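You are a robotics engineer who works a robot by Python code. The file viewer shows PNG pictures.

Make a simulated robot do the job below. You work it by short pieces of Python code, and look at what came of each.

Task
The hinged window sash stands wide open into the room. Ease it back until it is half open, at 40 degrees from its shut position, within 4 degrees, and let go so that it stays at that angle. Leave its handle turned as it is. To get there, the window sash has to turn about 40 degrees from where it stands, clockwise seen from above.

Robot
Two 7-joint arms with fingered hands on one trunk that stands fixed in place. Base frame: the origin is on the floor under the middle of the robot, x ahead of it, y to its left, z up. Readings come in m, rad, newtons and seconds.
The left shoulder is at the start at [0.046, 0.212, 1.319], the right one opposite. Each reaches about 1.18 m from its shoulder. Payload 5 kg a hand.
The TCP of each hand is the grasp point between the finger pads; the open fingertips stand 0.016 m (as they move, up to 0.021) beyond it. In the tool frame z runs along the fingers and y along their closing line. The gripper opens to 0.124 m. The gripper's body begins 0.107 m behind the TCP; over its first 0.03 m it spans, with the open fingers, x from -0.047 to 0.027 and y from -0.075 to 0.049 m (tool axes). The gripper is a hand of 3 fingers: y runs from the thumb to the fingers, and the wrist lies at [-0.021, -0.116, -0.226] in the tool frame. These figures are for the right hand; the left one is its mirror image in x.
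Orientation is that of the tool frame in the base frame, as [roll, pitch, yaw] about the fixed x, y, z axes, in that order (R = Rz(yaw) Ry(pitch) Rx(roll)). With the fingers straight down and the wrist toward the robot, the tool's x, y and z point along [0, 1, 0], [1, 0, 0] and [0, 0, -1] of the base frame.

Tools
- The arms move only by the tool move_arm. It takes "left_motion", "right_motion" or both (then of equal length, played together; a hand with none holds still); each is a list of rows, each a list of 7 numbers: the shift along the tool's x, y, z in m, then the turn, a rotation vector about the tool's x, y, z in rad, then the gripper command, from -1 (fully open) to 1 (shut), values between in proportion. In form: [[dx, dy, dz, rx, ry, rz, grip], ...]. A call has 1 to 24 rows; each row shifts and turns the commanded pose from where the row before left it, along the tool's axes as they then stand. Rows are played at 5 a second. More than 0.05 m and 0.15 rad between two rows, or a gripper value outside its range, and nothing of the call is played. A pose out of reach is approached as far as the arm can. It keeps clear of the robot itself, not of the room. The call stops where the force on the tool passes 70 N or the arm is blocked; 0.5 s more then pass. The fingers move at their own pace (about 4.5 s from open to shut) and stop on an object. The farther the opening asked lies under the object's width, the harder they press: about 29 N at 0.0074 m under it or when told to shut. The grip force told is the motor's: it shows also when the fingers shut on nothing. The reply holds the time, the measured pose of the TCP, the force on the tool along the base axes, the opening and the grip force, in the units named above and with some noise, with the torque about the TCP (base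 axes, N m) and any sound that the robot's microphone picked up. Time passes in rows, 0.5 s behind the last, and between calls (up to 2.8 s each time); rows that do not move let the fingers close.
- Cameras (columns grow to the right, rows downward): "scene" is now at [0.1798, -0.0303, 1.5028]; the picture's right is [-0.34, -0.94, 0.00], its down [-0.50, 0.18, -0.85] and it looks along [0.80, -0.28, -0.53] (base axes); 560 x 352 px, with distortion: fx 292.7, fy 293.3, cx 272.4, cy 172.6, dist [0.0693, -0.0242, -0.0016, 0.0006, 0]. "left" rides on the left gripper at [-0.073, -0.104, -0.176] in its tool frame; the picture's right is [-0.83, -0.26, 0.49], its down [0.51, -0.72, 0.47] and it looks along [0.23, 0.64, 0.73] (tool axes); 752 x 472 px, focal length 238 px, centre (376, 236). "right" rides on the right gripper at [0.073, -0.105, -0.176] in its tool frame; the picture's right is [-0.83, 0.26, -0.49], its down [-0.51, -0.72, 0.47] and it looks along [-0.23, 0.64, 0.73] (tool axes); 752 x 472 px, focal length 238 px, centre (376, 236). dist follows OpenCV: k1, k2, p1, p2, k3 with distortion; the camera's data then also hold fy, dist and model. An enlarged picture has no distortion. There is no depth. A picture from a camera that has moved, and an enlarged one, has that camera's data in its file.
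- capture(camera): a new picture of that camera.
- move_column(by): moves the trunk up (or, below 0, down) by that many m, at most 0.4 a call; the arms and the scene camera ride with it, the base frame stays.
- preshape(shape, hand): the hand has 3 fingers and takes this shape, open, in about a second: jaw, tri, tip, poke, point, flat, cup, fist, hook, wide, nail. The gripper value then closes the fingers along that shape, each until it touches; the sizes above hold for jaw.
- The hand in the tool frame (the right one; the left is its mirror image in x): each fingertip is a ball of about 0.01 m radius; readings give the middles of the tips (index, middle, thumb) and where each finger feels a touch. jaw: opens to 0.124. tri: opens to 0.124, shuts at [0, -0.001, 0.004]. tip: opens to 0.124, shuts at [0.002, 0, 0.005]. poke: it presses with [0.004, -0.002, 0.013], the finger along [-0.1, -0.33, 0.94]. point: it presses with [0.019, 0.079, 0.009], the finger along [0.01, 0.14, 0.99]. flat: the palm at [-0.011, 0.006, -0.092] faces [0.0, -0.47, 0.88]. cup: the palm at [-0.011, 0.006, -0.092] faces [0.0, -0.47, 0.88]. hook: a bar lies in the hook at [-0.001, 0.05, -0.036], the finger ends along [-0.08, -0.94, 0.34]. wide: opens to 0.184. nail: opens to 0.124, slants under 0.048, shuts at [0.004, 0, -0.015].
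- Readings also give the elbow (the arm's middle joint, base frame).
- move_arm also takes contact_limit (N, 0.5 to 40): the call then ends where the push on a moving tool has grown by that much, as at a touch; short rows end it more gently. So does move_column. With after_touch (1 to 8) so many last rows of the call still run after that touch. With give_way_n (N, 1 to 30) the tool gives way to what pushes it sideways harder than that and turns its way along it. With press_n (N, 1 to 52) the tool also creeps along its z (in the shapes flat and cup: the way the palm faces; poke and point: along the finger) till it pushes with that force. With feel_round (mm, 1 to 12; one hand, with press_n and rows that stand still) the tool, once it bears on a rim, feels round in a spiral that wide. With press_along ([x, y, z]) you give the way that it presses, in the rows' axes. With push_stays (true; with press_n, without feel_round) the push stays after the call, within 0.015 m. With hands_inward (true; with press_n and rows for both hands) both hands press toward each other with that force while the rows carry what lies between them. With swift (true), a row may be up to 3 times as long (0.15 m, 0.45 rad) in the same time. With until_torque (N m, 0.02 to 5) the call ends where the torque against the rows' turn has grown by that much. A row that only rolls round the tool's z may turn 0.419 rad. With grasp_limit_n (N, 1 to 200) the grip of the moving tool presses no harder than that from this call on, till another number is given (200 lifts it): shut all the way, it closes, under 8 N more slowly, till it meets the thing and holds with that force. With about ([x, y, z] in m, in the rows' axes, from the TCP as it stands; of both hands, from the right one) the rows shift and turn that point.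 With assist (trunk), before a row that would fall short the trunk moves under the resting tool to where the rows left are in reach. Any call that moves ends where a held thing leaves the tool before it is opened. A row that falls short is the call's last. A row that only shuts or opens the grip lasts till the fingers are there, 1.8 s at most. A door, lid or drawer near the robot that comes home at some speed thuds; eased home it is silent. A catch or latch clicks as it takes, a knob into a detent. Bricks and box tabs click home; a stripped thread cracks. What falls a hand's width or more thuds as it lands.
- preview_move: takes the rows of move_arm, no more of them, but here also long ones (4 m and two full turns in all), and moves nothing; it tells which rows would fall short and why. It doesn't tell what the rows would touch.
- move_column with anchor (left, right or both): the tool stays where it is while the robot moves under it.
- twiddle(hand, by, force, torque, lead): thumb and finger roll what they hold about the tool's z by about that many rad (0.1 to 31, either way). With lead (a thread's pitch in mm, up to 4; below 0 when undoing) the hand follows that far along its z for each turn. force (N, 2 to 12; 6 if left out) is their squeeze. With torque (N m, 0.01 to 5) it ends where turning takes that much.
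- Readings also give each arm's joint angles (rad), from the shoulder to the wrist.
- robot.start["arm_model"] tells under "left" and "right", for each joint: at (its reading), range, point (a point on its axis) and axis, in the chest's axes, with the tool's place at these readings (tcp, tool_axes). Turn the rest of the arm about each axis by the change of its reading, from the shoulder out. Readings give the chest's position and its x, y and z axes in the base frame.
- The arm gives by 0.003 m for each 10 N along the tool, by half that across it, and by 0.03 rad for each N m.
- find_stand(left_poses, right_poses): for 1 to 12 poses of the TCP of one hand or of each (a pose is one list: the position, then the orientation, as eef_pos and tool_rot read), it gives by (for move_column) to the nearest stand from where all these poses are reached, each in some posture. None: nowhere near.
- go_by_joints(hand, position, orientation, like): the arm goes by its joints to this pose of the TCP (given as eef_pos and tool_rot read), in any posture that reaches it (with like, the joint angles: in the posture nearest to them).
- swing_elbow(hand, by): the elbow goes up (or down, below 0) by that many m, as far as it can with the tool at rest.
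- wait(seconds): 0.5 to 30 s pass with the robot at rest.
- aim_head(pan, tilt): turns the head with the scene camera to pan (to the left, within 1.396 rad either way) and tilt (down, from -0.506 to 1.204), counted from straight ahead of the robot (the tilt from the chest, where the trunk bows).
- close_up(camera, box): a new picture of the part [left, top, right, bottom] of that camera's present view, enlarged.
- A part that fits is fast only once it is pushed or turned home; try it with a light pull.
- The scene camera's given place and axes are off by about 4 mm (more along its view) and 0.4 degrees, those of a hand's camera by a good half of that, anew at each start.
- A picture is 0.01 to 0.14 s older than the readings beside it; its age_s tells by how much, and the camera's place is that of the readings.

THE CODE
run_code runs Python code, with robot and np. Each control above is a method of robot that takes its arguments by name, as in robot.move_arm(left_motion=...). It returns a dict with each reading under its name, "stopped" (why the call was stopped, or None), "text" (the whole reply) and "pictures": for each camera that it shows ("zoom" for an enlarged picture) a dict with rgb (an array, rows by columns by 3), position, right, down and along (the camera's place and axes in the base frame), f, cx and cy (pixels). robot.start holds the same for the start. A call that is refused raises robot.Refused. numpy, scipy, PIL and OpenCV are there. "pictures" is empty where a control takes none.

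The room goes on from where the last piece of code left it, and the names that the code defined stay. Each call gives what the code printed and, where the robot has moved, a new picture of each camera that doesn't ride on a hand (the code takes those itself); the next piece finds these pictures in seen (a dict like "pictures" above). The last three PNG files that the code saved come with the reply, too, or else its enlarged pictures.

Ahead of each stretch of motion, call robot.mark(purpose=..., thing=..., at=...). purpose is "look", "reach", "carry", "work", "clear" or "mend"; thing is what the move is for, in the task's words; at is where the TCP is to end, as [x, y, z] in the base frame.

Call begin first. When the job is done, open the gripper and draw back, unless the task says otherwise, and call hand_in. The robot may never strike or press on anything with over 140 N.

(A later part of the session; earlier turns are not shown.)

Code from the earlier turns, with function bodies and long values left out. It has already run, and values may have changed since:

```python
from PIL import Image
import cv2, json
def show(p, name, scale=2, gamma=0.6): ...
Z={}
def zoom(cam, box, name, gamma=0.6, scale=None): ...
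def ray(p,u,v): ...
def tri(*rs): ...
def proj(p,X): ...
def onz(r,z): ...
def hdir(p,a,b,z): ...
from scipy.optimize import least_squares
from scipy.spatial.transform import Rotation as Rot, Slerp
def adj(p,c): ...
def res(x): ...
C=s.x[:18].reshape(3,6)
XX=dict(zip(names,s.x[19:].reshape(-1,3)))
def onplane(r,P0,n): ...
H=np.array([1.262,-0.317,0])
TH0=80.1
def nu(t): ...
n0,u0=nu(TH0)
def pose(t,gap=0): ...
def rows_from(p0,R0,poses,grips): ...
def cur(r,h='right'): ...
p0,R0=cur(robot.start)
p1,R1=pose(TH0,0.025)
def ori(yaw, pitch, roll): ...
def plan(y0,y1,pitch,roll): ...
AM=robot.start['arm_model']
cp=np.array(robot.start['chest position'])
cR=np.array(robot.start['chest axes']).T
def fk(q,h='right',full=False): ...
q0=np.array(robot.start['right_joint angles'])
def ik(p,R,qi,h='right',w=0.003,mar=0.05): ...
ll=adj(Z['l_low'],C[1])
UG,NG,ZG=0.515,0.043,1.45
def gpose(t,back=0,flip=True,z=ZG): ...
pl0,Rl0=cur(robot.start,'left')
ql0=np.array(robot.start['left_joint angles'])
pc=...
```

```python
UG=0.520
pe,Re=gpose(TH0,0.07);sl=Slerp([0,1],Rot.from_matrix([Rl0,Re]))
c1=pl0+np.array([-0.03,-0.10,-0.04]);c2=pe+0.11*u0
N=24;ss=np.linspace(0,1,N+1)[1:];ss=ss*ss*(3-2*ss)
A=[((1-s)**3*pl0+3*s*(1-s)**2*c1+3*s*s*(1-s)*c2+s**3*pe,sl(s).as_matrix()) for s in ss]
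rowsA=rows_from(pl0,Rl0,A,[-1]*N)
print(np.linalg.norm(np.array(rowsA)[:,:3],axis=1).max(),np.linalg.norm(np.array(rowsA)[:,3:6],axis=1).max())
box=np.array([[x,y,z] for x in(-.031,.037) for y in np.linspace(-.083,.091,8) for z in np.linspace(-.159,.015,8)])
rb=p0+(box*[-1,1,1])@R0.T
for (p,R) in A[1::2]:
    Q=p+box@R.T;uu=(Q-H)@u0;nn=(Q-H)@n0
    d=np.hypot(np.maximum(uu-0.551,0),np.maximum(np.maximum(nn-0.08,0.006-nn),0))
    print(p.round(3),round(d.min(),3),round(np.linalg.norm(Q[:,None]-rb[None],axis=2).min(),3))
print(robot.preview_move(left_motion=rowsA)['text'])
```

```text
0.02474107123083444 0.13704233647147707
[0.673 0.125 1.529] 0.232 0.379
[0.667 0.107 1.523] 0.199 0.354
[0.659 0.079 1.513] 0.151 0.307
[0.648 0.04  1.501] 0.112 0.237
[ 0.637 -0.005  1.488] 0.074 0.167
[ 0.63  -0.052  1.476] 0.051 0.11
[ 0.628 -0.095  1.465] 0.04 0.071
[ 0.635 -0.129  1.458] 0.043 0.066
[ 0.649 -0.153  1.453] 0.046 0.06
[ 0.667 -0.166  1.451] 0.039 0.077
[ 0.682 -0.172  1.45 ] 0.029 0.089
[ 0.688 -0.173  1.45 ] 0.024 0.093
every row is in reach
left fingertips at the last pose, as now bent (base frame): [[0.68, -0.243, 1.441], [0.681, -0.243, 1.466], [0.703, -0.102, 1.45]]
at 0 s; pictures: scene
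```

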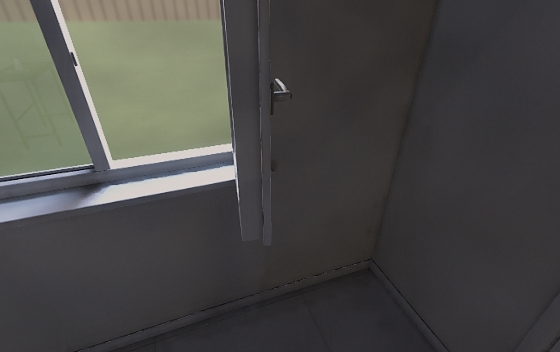

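```python
robot.mark(purpose='reach',thing='window sash',at=[float(v) for v in gpose(TH0)[0]])
r=robot.move_arm(left_motion=rowsA)
print(r['text'])
cmd=A[-1]
P1={}
for c in['left','right']:
    P1[c]=robot.capture(camera=c)['pictures'][c];show(P1[c],c+'1.png',scale=1.5,gamma=0.7)
```

```text
clock: 5.3
left_eef_pos: [0.6864, -0.1715, 1.4491]
left_tool_rot: [-1.818, -1.566, -1.497]
left_ft_force: [0.6, -1.1, -0.4]
left_ft_torque: [-0.01, 0.01, 0.02]
left_finger_gap: 0.1238
left_grasp_force: 0.0
left_shape: jaw
left_fingertips: [[-0.0085, 0.071, 0.0041], [0.0163, 0.0719, 0.0042], [0.0006, -0.0713, 0.0021]]
left_joint angles: [2.264, 0.529, -1.6, 2.107, 0.323, -0.75, 0.033]
left_elbow: [0.4486, 0.423, 1.4699]
right_eef_pos: [0.5117, -0.3173, 1.5873]
right_tool_rot: [3.14, -0.001, 1.571]
right_ft_force: [-0.6, 0.0, -0.3]
right_ft_torque: [-0.02, 0.0, 0.05]
right_finger_gap: 0.1238
right_grasp_force: 0.0
right_shape: jaw
right_fingertips: [[0.0085, 0.0703, 0.004], [-0.0156, 0.0722, 0.0049], [-0.0006, -0.0719, 0.0019]]
right_joint angles: [0.419, 2.288, 0.595, 1.833, -1.011, 1.347, -2.541]
right_elbow: [0.0456, -0.5606, 1.6468]
left joints allow a turn about the tool's z of: [2.618, -3.491]
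trunk travel left (down, up): [-0.505, 0.058]
chest position: [0.0288, -0.0001, 1.3242]
chest axes: [[0.9463, 0.0001, -0.3233], [-0.0001, 1.0, 0.0], [0.3233, 0.0, 0.9463]]
head pan, tilt: [-0.342, 0.557]
at 5 s; pictures: scene, left1.png, right1.png
```

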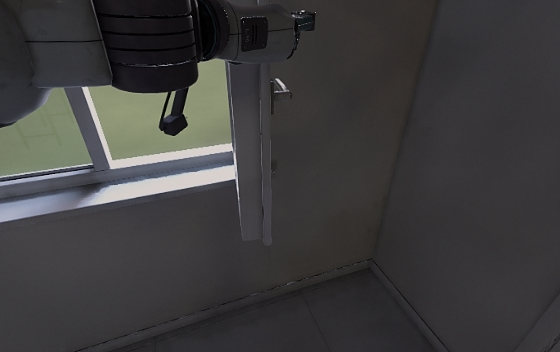

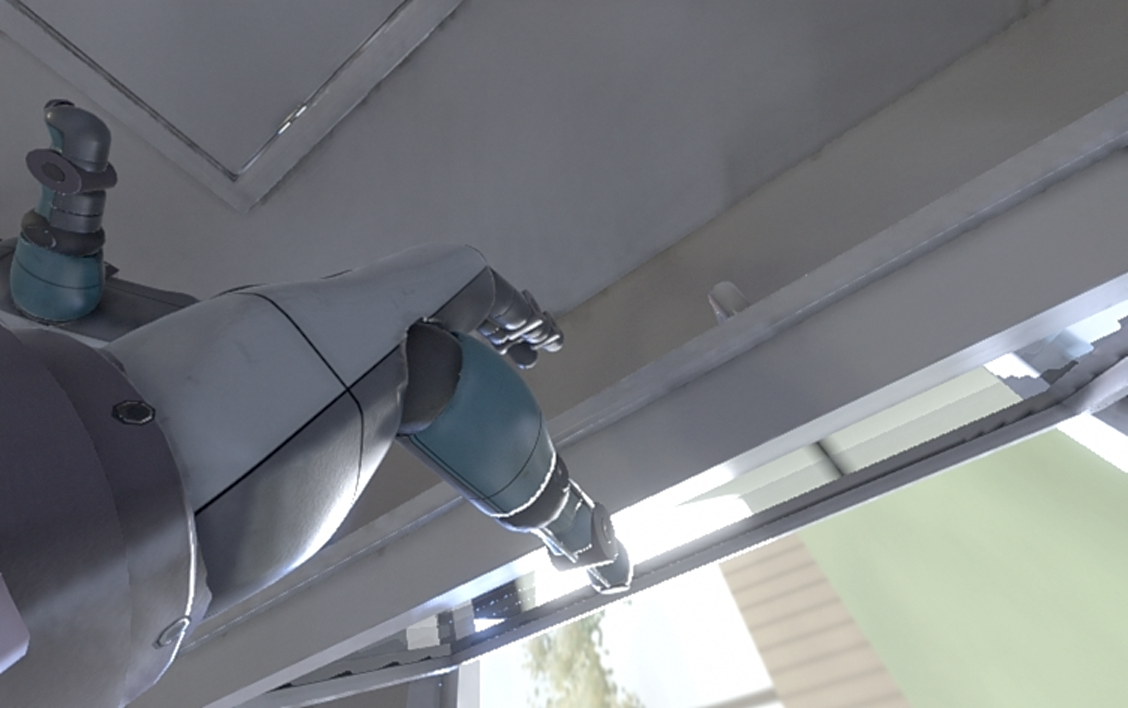

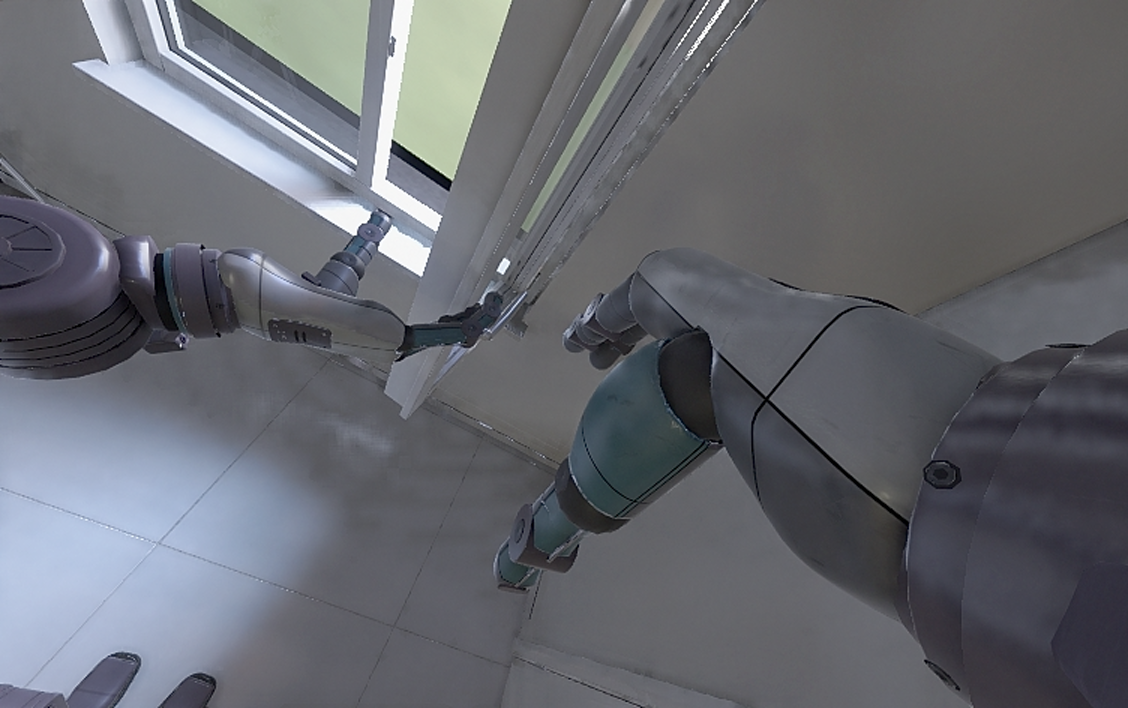

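```python
def overlay(p,t,name,scale=2,gamma=0.7,col=(255,0,0)):
    im=(((p['rgb']/255.)**gamma)*255).astype(np.uint8);im=cv2.resize(im,None,fx=scale,fy=scale,interpolation=cv2.INTER_CUBIC)
    for tt in np.atleast_1d(t):
        n,u=nu(tt);pts=[]
        for a,b,z0 in[(0.5504,0.006,.927),(0.536,0.080,.942),(0.489,0.080,.99)]:
            pts+=[H+a*u+b*n+[0,0,z] for z in np.arange(z0,1.72,0.025)]
        pts+=[H+a*u+0.006*n+[0,0,.927] for a in np.arange(0,.55,.025)]
        for X in pts:
            if (X-p['position'])@p['along']>0.05:
                q=(proj(p,X)+.5)*scale-.5
                if np.abs(q).max()<5000:cv2.circle(im,(int(round(q[0])),int(round(q[1]))),2,col,-1)
    Image.fromarray(im).save(name)
overlay(P1['left'],TH0,'ol.png');overlay(P1['right'],TH0,'or.png')
```

```text
at 5 s; pictures: ol.png, or.png
```

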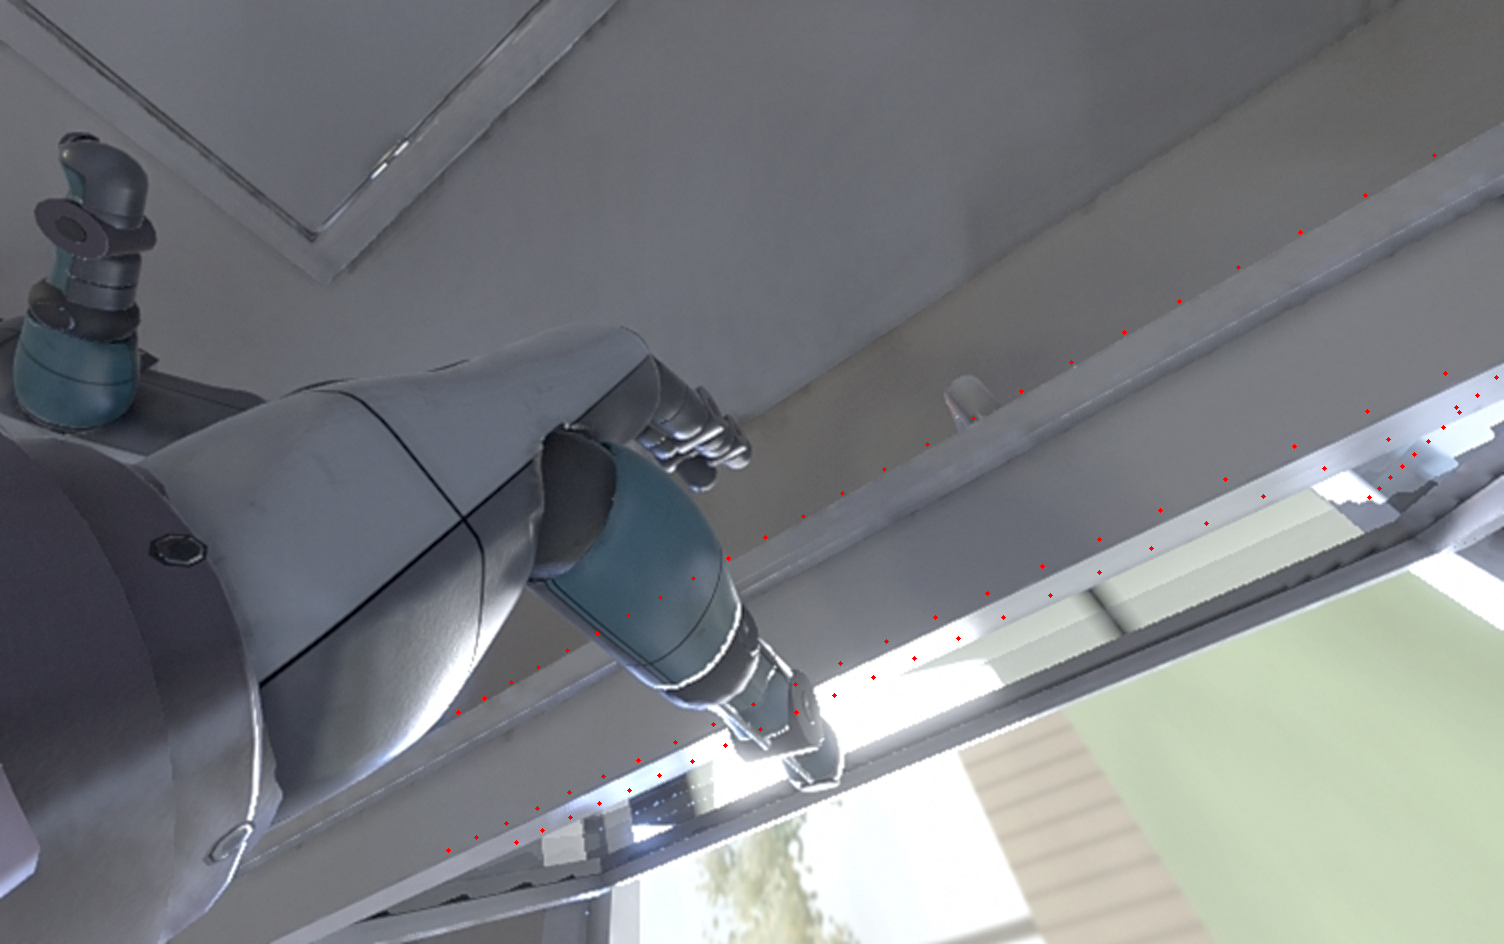

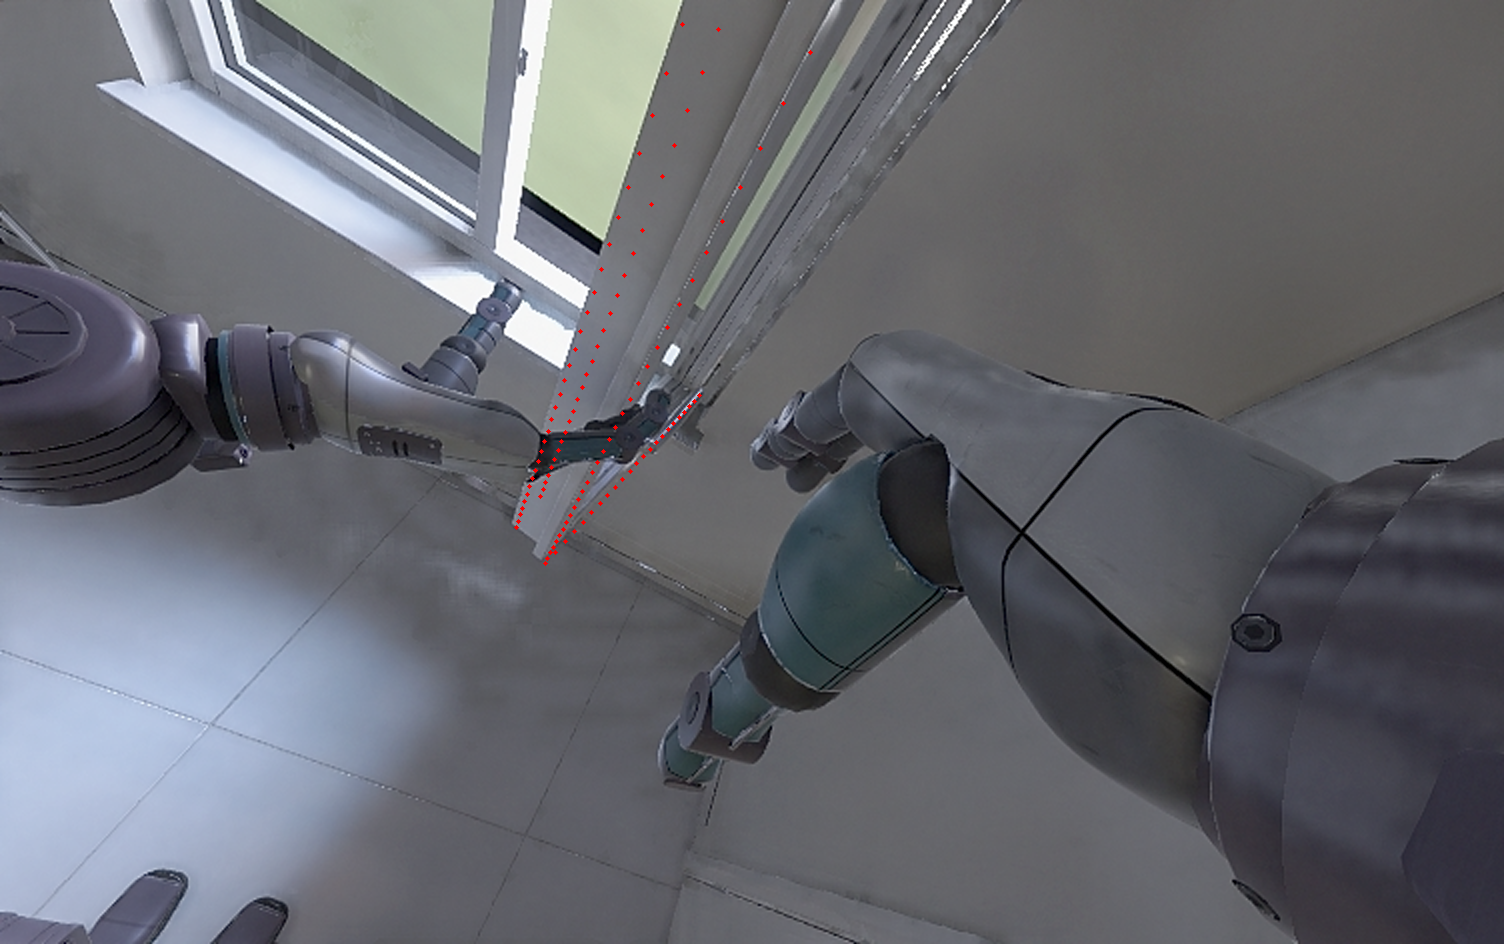

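```python
dz=np.diff(np.r_[0,[(s*s*(3-2*s)) for s in np.linspace(0,1,8)[1:]]])*0.071
rows=[[0,0,float(d),0,0,0,-1] for d in dz]+[[0,0,0,0,0,0,1]]*4
r=robot.move_arm(left_motion=rows,grasp_limit_n=20)
print(r['text'])
for c in['left','right']:
    P1[c]=robot.capture(camera=c)['pictures'][c];show(P1[c],c+'1.png',scale=1.5,gamma=0.7)
```

```text
clock: 10.2
left_eef_pos: [0.7585, -0.1843, 1.4489]
left_tool_rot: [-2.417, -1.569, -0.895]
left_ft_force: [0.5, -0.9, 0.3]
left_mean force: [0.33, -0.68, 0.03]
left_ft_torque: [0.02, 0.03, 0.04]
left_finger_gap: 0.0695
left_grasp_force: 20.1
left_shape: jaw
left_fingertips: [[-0.0087, 0.0439, 0.0047], [0.0164, 0.0446, 0.0048], [0.0004, -0.0468, 0.0038]]
left_touch: [[-0.008, 0.0386, 0.0046], [0.0163, 0.0383, 0.0052], [0.0004, -0.0391, 0.0023]]
left_joint angles: [2.238, 0.48, -1.625, 1.927, 0.311, -0.621, 0.007]
left_elbow: [0.4663, 0.4019, 1.4613]
right_eef_pos: [0.5116, -0.3177, 1.5873]
right_tool_rot: [3.14, -0.001, 1.571]
right_ft_force: [-0.6, -1.0, 0.6]
right_mean force: [-0.24, 0.04, 0.21]
right_ft_torque: [0.01, 0.03, -0.01]
right_finger_gap: 0.1238
right_grasp_force: 0.0
right_shape: jaw
right_fingertips: [[0.0085, 0.0703, 0.004], [-0.0156, 0.0722, 0.0049], [-0.0006, -0.0719, 0.0019]]
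right_joint angles: [0.419, 2.288, 0.595, 1.834, -1.011, 1.347, -2.541]
right_elbow: [0.0456, -0.5606, 1.6468]
left joints allow a turn about the tool's z of: [2.269, -4.014]
trunk travel left (down, up): [-0.505, 0.058]
chest position: [0.0287, -0.0003, 1.3243]
chest axes: [[0.9464, 0.0001, -0.3231], [0.0, 1.0, 0.0002], [0.3231, -0.0002, 0.9464]]
head pan, tilt: [-0.342, 0.557]
at 10 s; pictures: scene, left1.png, right1.png
```

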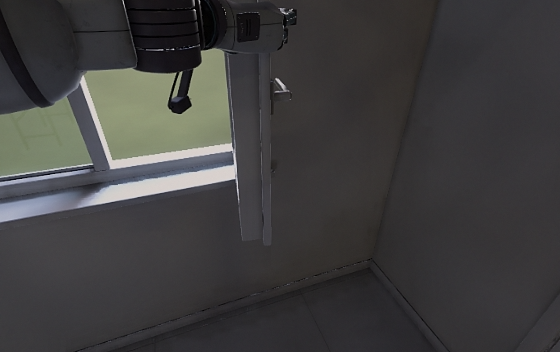

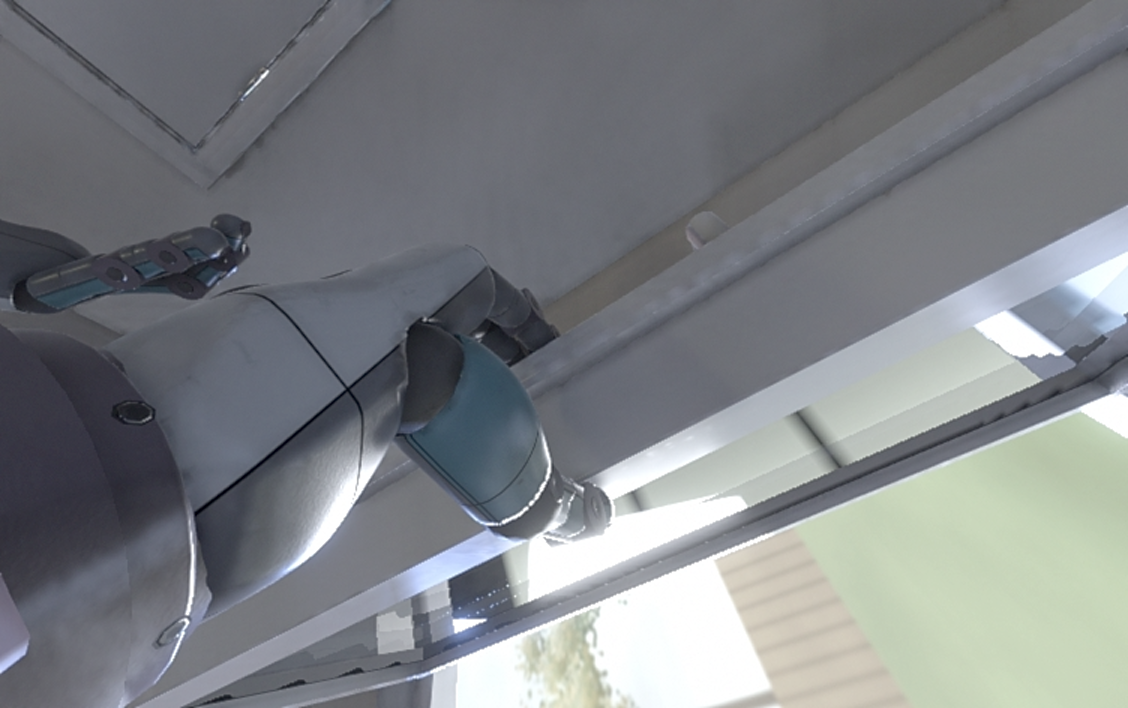

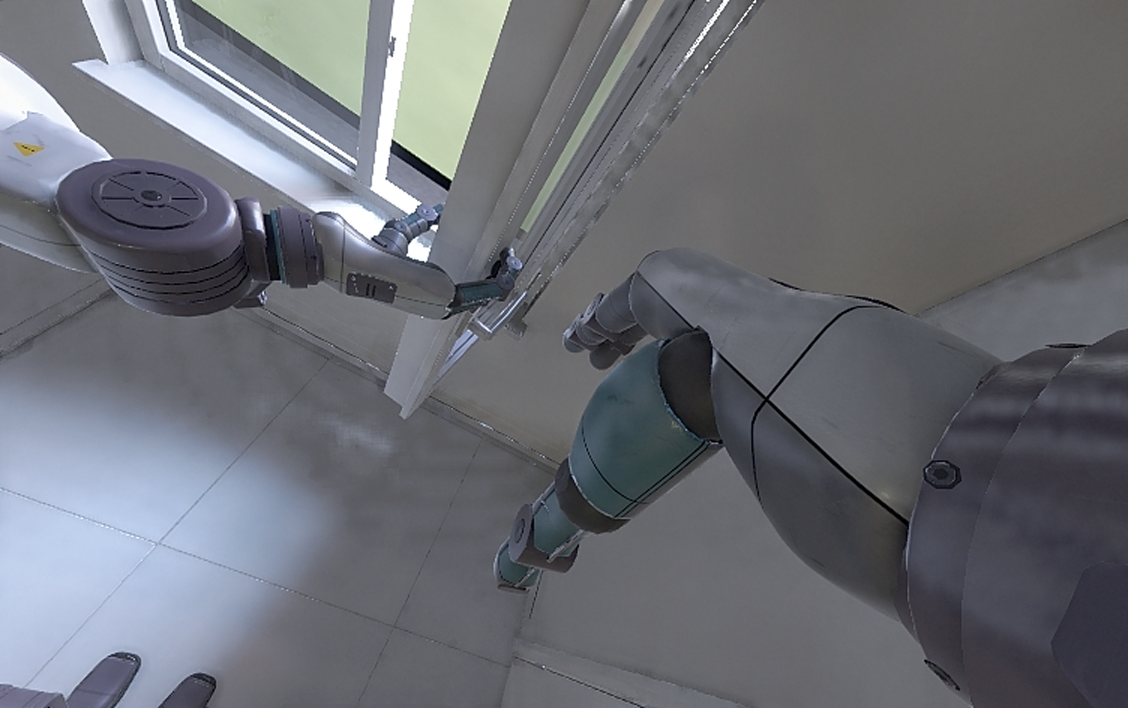

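```python
ss=np.linspace(0,1,25)[1:];ss=ss*ss*(3-2*ss)
B=[gpose(TH0+(40-TH0)*s) for s in ss]
rowsB=rows_from(*gpose(TH0),B,[1]*24)
pv=robot.preview_move(left_motion=rowsB)['text'];print(pv)
if pv.startswith('every row'):
    robot.mark(purpose='work',thing='window sash',at=[float(v) for v in B[-1][0]])
    r=robot.move_arm(left_motion=rowsB)
    print(r['text'],B[-1][0])
    P2={}
    for c in['scene','left','right']:
        P2[c]=robot.capture(camera=c)['pictures'][c]
    overlay(adj(P2['scene'],C[0]),40,'os.png');overlay(adj(P2['right'],C[2]),40,'or.png');show(P2['left'],'left2.png',1.5,0.7)
```

```text
every row is in reach
left fingertips at the last pose, as now bent (base frame): [[0.931, 0.077, 1.442], [0.931, 0.077, 1.466], [1.0, 0.137, 1.45]]
clock: 15.2
left_eef_pos: [0.9603, 0.1093, 1.4493]
left_tool_rot: [2.614, -1.566, -0.344]
left_ft_force: [-1.6, 1.3, 0.3]
left_ft_torque: [-0.04, 0.0, -0.06]
left_finger_gap: 0.0695
left_grasp_force: 19.8
left_shape: jaw
left_fingertips: [[-0.0087, 0.0439, 0.0047], [0.015, 0.0453, 0.0047], [0.0004, -0.0468, 0.0038]]
left_touch: [[-0.008, 0.0378, 0.0048], [0.0151, 0.037, 0.005], [-0.0006, -0.0404, 0.0038]]
left_joint angles: [2.189, 0.506, -1.911, 0.745, 0.297, 1.312, 0.065]
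left_elbow: [0.4677, 0.4128, 1.4368]
right_eef_pos: [0.5109, -0.3174, 1.5858]
right_tool_rot: [3.14, -0.001, 1.571]
right_ft_force: [0.5, 0.4, -0.1]
right_ft_torque: [0.0, -0.01, 0.01]
right_finger_gap: 0.1238
right_grasp_force: 0.0
right_shape: jaw
right_fingertips: [[0.0085, 0.0703, 0.004], [-0.0156, 0.0722, 0.0049], [-0.0006, -0.0719, 0.0019]]
right_joint angles: [0.414, 2.288, 0.593, 1.836, -1.012, 1.344, -2.539]
right_elbow: [0.0468, -0.5604, 1.6502]
left joints allow a turn about the tool's z of: [2.269, -2.618]
trunk travel left (down, up): [-0.505, 0.058]
chest position: [0.0272, -0.0, 1.3261]
chest axes: [[0.9476, -0.0001, -0.3194], [0.0, 1.0, -0.0003], [0.3194, 0.0003, 0.9476]]
head pan, tilt: [-0.342, 0.557] [0.9607 0.109  1.45  ]
at 15 s; pictures: scene, os.png, or.png, left2.png
```

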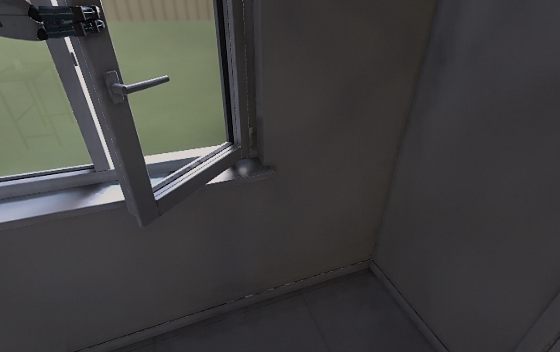

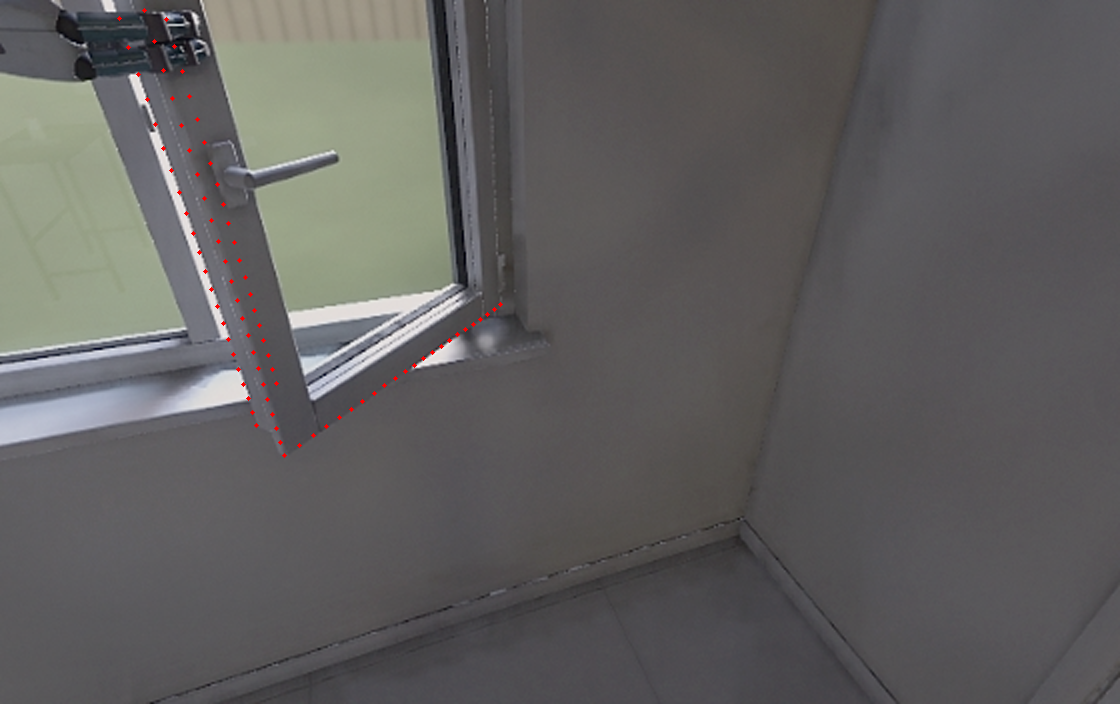

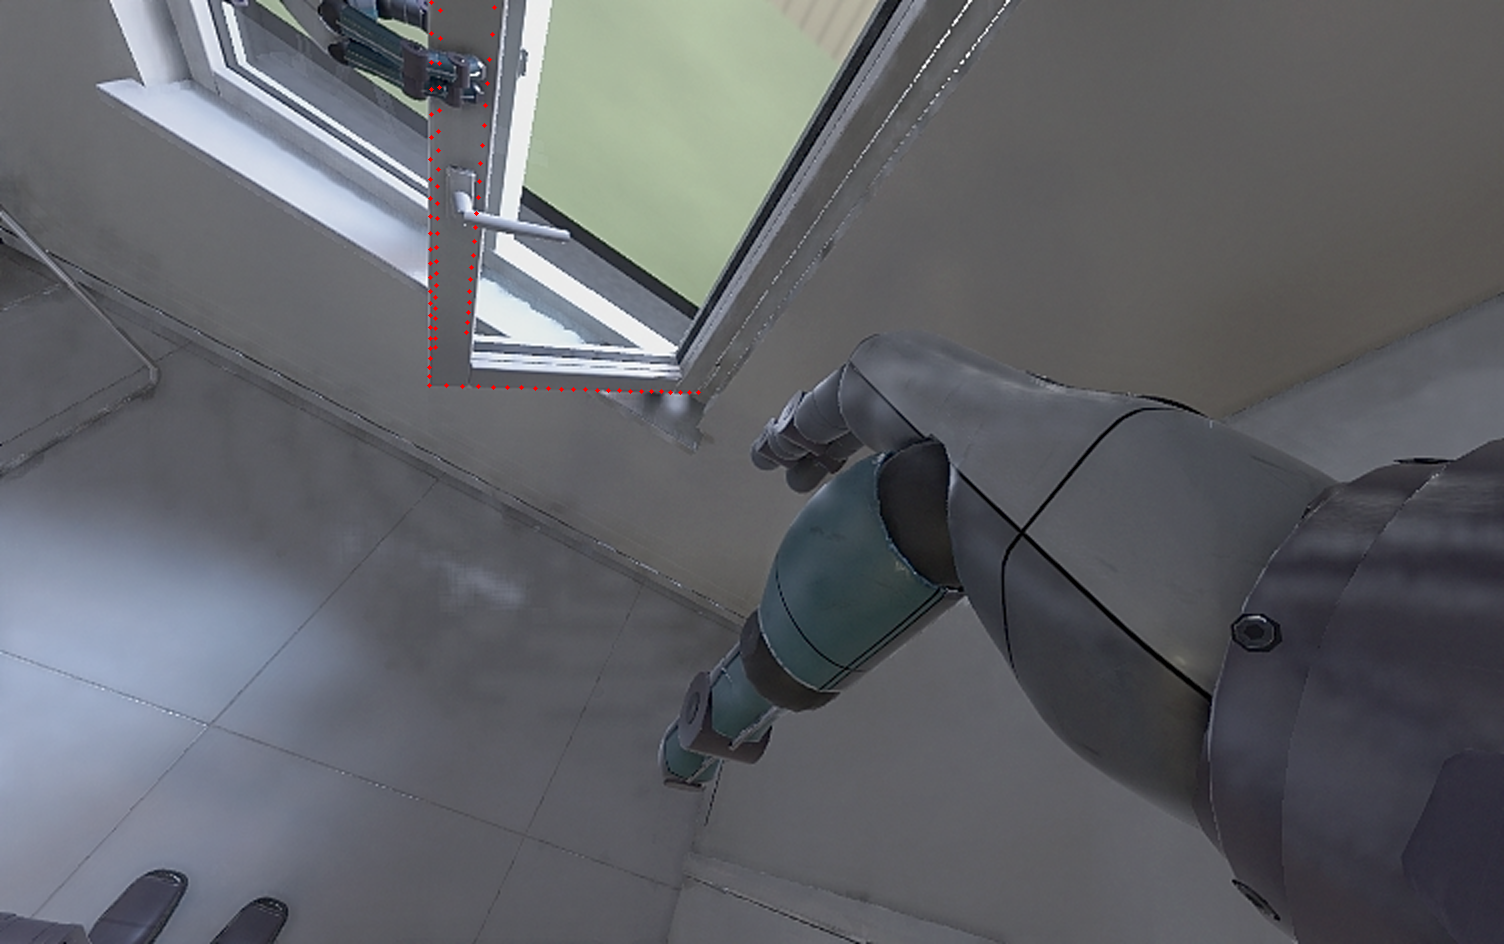

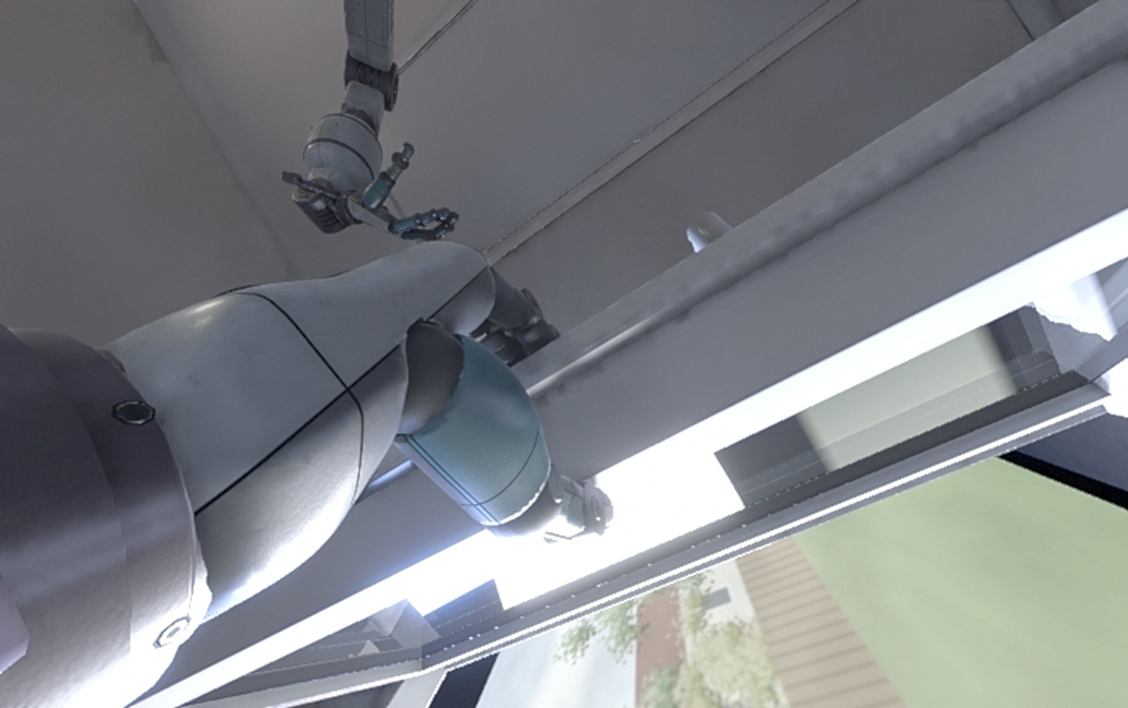

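```python
pg,Rg=gpose(40);n4,u4=nu(40)
pend=pg+0.15*u4+np.array([-0.07,0,0]);pc=pg+0.13*u4
ss=np.linspace(0,1,13)[1:];ss=ss*ss*(3-2*ss)
D=[((1-s)**3*pg+3*s*(1-s)**2*(pg+0.07*u4)+3*s*s*(1-s)*pc+s**3*pend,Rg) for s in ss]
rowsD=[[0,0,0,0,0,0,-1]]*2+rows_from(pg,Rg,D,[-1]*len(D))
pv=robot.preview_move(left_motion=rowsD)['text'];print(pv)
if pv.startswith('every row'):
    robot.mark(purpose='clear',thing='window sash',at=[float(v) for v in pend])
    r=robot.move_arm(left_motion=rowsD)
    print(r['text'])
    zoom('scene',[70,60,290,240],'s_end',scale=2)
    zoom('right',[190,70,380,230],'r_end',scale=1.5)
    overlay(adj(robot.capture(camera='scene')['pictures']['scene'],C[0]),40,'os.png')
```

```text
every row is in reach
left fingertips at the last pose, as now bent (base frame): [[0.765, 0.192, 1.442], [0.764, 0.192, 1.465], [0.834, 0.251, 1.45]]
clock: 20.2
left_eef_pos: [0.7949, 0.2235, 1.4497]
left_tool_rot: [2.783, -1.568, -0.509]
left_ft_force: [0.3, -0.9, -0.4]
left_ft_torque: [0.01, 0.02, 0.01]
left_finger_gap: 0.1158
left_grasp_force: 0.0
left_shape: jaw
left_fingertips: [[-0.0087, 0.0688, 0.0049], [0.0153, 0.0719, 0.0048], [0.0, -0.0725, 0.0025]]
left_joint angles: [2.346, 0.988, -1.943, 1.386, 0.211, 1.155, 0.068]
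left_elbow: [0.3136, 0.5954, 1.4365]
right_eef_pos: [0.5113, -0.3178, 1.5855]
right_tool_rot: [3.14, -0.001, 1.571]
right_ft_force: [0.2, 0.5, -0.2]
right_ft_torque: [-0.01, 0.0, 0.02]
right_finger_gap: 0.1238
right_grasp_force: 0.1
right_shape: jaw
right_fingertips: [[0.0085, 0.0703, 0.004], [-0.0156, 0.0722, 0.0049], [-0.0006, -0.0719, 0.0019]]
right_joint angles: [0.41, 2.288, 0.592, 1.838, -1.012, 1.342, -2.539]
right_elbow: [0.0457, -0.5601, 1.652]
left joints allow a turn about the tool's z of: [2.967, -2.793]
trunk travel left (down, up): [-0.505, 0.058]
chest position: [0.0269, 0.0003, 1.3279]
chest axes: [[0.9487, 0.0, -0.316], [0.0, 1.0, 0.0], [0.316, 0.0, 0.9487]]
head pan, tilt: [-0.342, 0.557]
s_end (350, 560, 3) {'position': array([ 0.1782, -0.0303,  1.5049]), 'right': array([-0.335 , -0.9422,  0.    ]), 'down': array([-0.4979,  0.177 , -0.849 ]), 'along': array([ 0.7999, -0.2844, -0.5284]), 'f': 575.0, 'cx': 456.3, 'cy': 218.1, 'age_s': 0.033}
r_end (472, 752, 3) {'position': array([ 0.4061, -0.2447,  1.7633]), 'right': array([ 0.2622, -0.8299,  0.4925]), 'down': array([-0.722 , -0.5074, -0.4705]), 'along': array([ 0.6403, -0.2321, -0.7322]), 'f': 703.7, 'cx': 644.5, 'cy': 489.7, 'age_s': 0.053}
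at 21 s; pictures: scene, s_end.png, r_end.png, os.png
```

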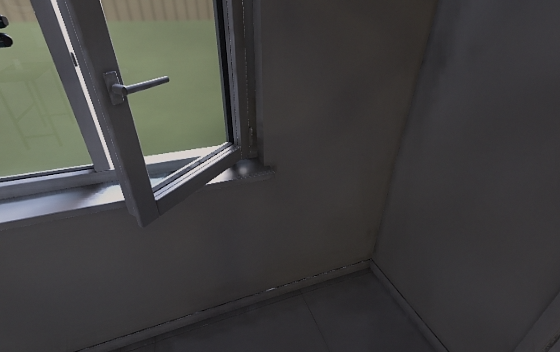

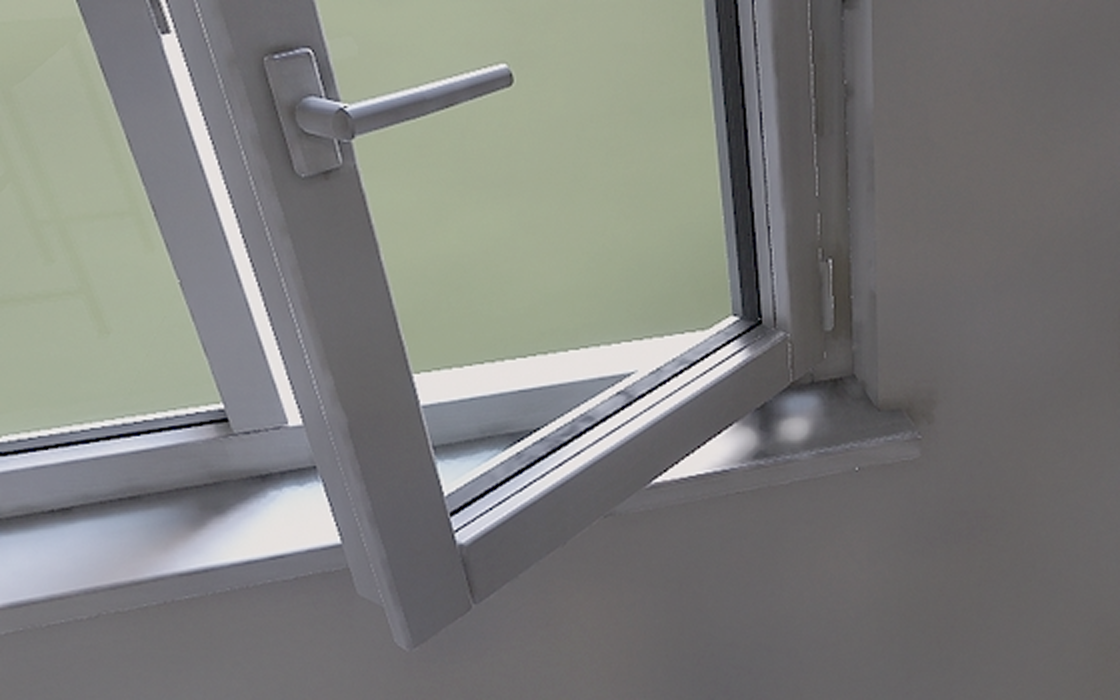

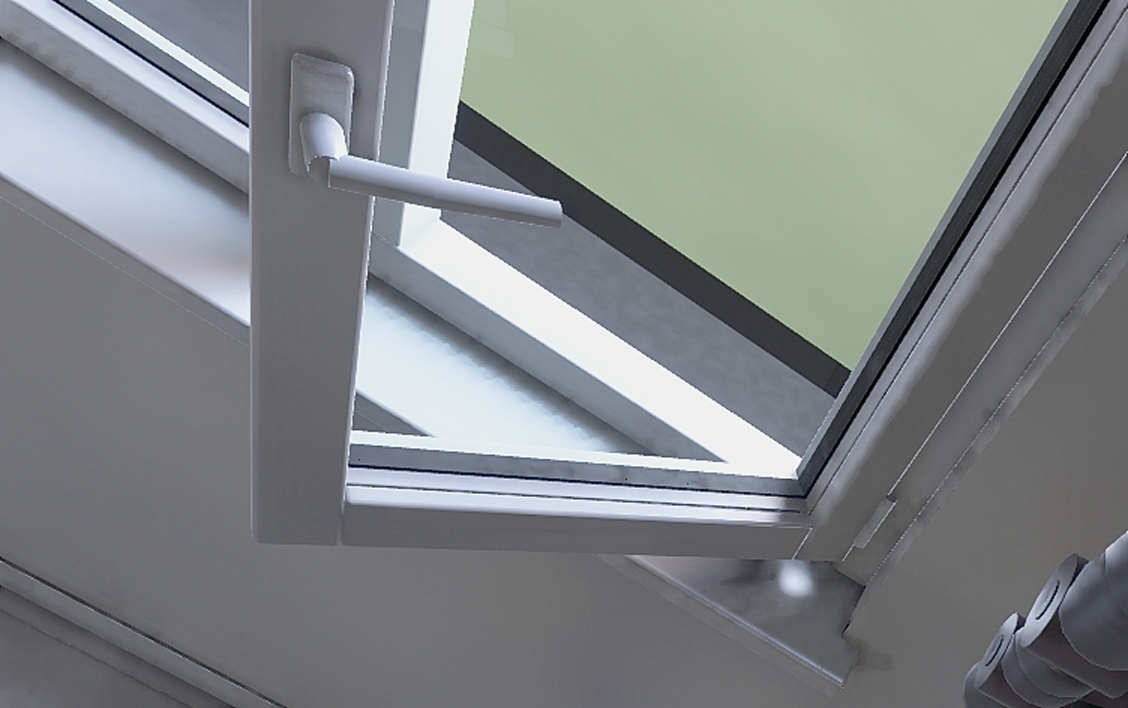

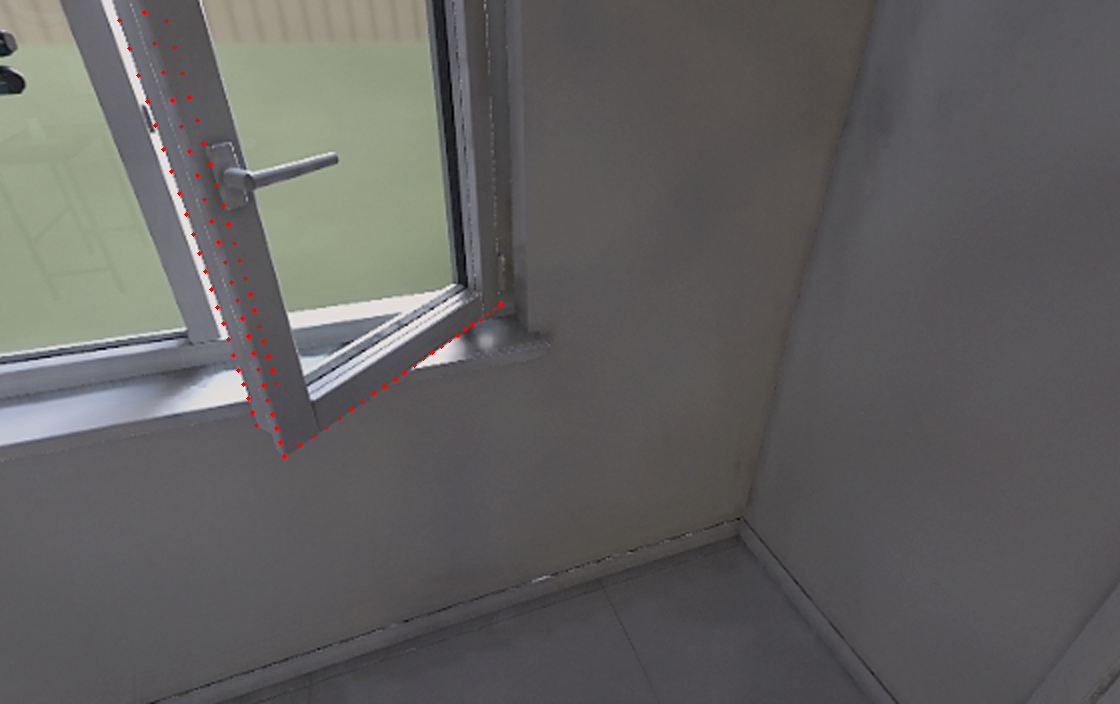

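```python
print('scene',hdir(adj(Z['s_end'],C[0]),(790/2,384/2),(412/2,649/2),0.927)[2]-90)
print('right',hdir(adj(Z['r_end'],C[2]),(793/1.5,559/1.5),(256/1.5,542/1.5),0.927)[2]-90)
print('handle tip',tri(ray(adj(Z['s_end'],C[0]),508/2,75/2),ray(adj(Z['r_end'],C[2]),558/1.5,212/1.5)),'was z',XX['htip'][2])
overlay(adj(robot.capture(camera='scene')['pictures']['scene'],C[0]),40,'os.png')
```

```text
scene 39.67711497971939
right 39.61065205008751
handle tip (array([ 0.9724, -0.0346,  1.3219]), [0.0009, 0.0009]) was z 1.3259830343750634
at 23 s; pictures: os.png
```

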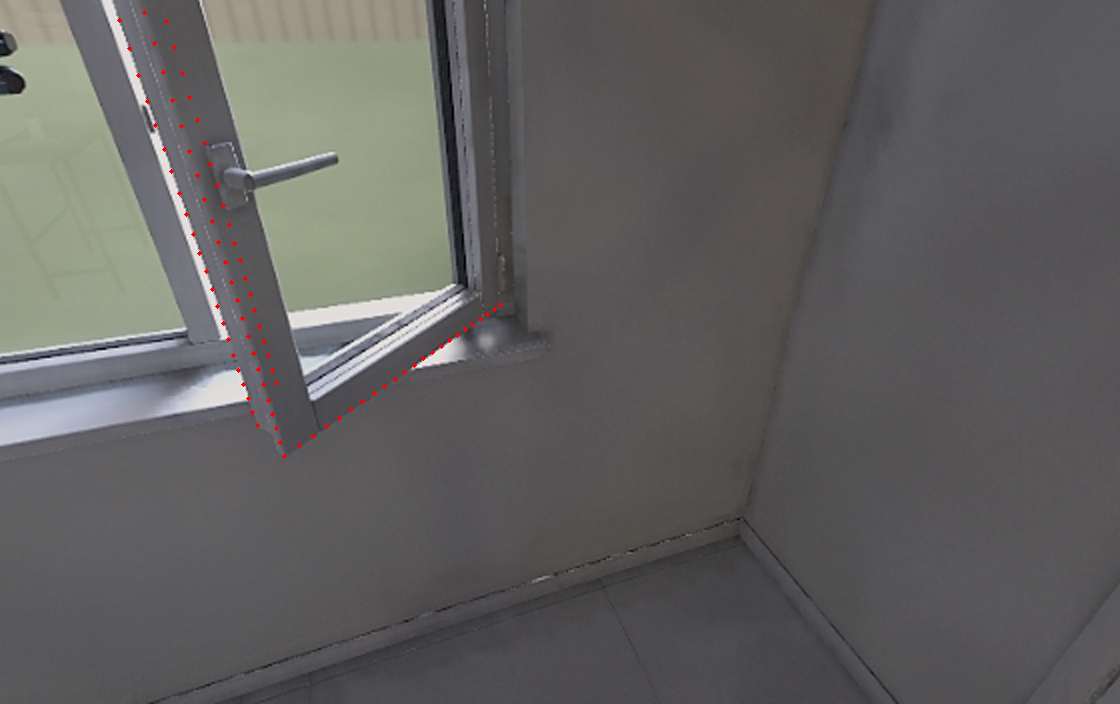

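Request:
hand_in()

```text
Handed in.
```

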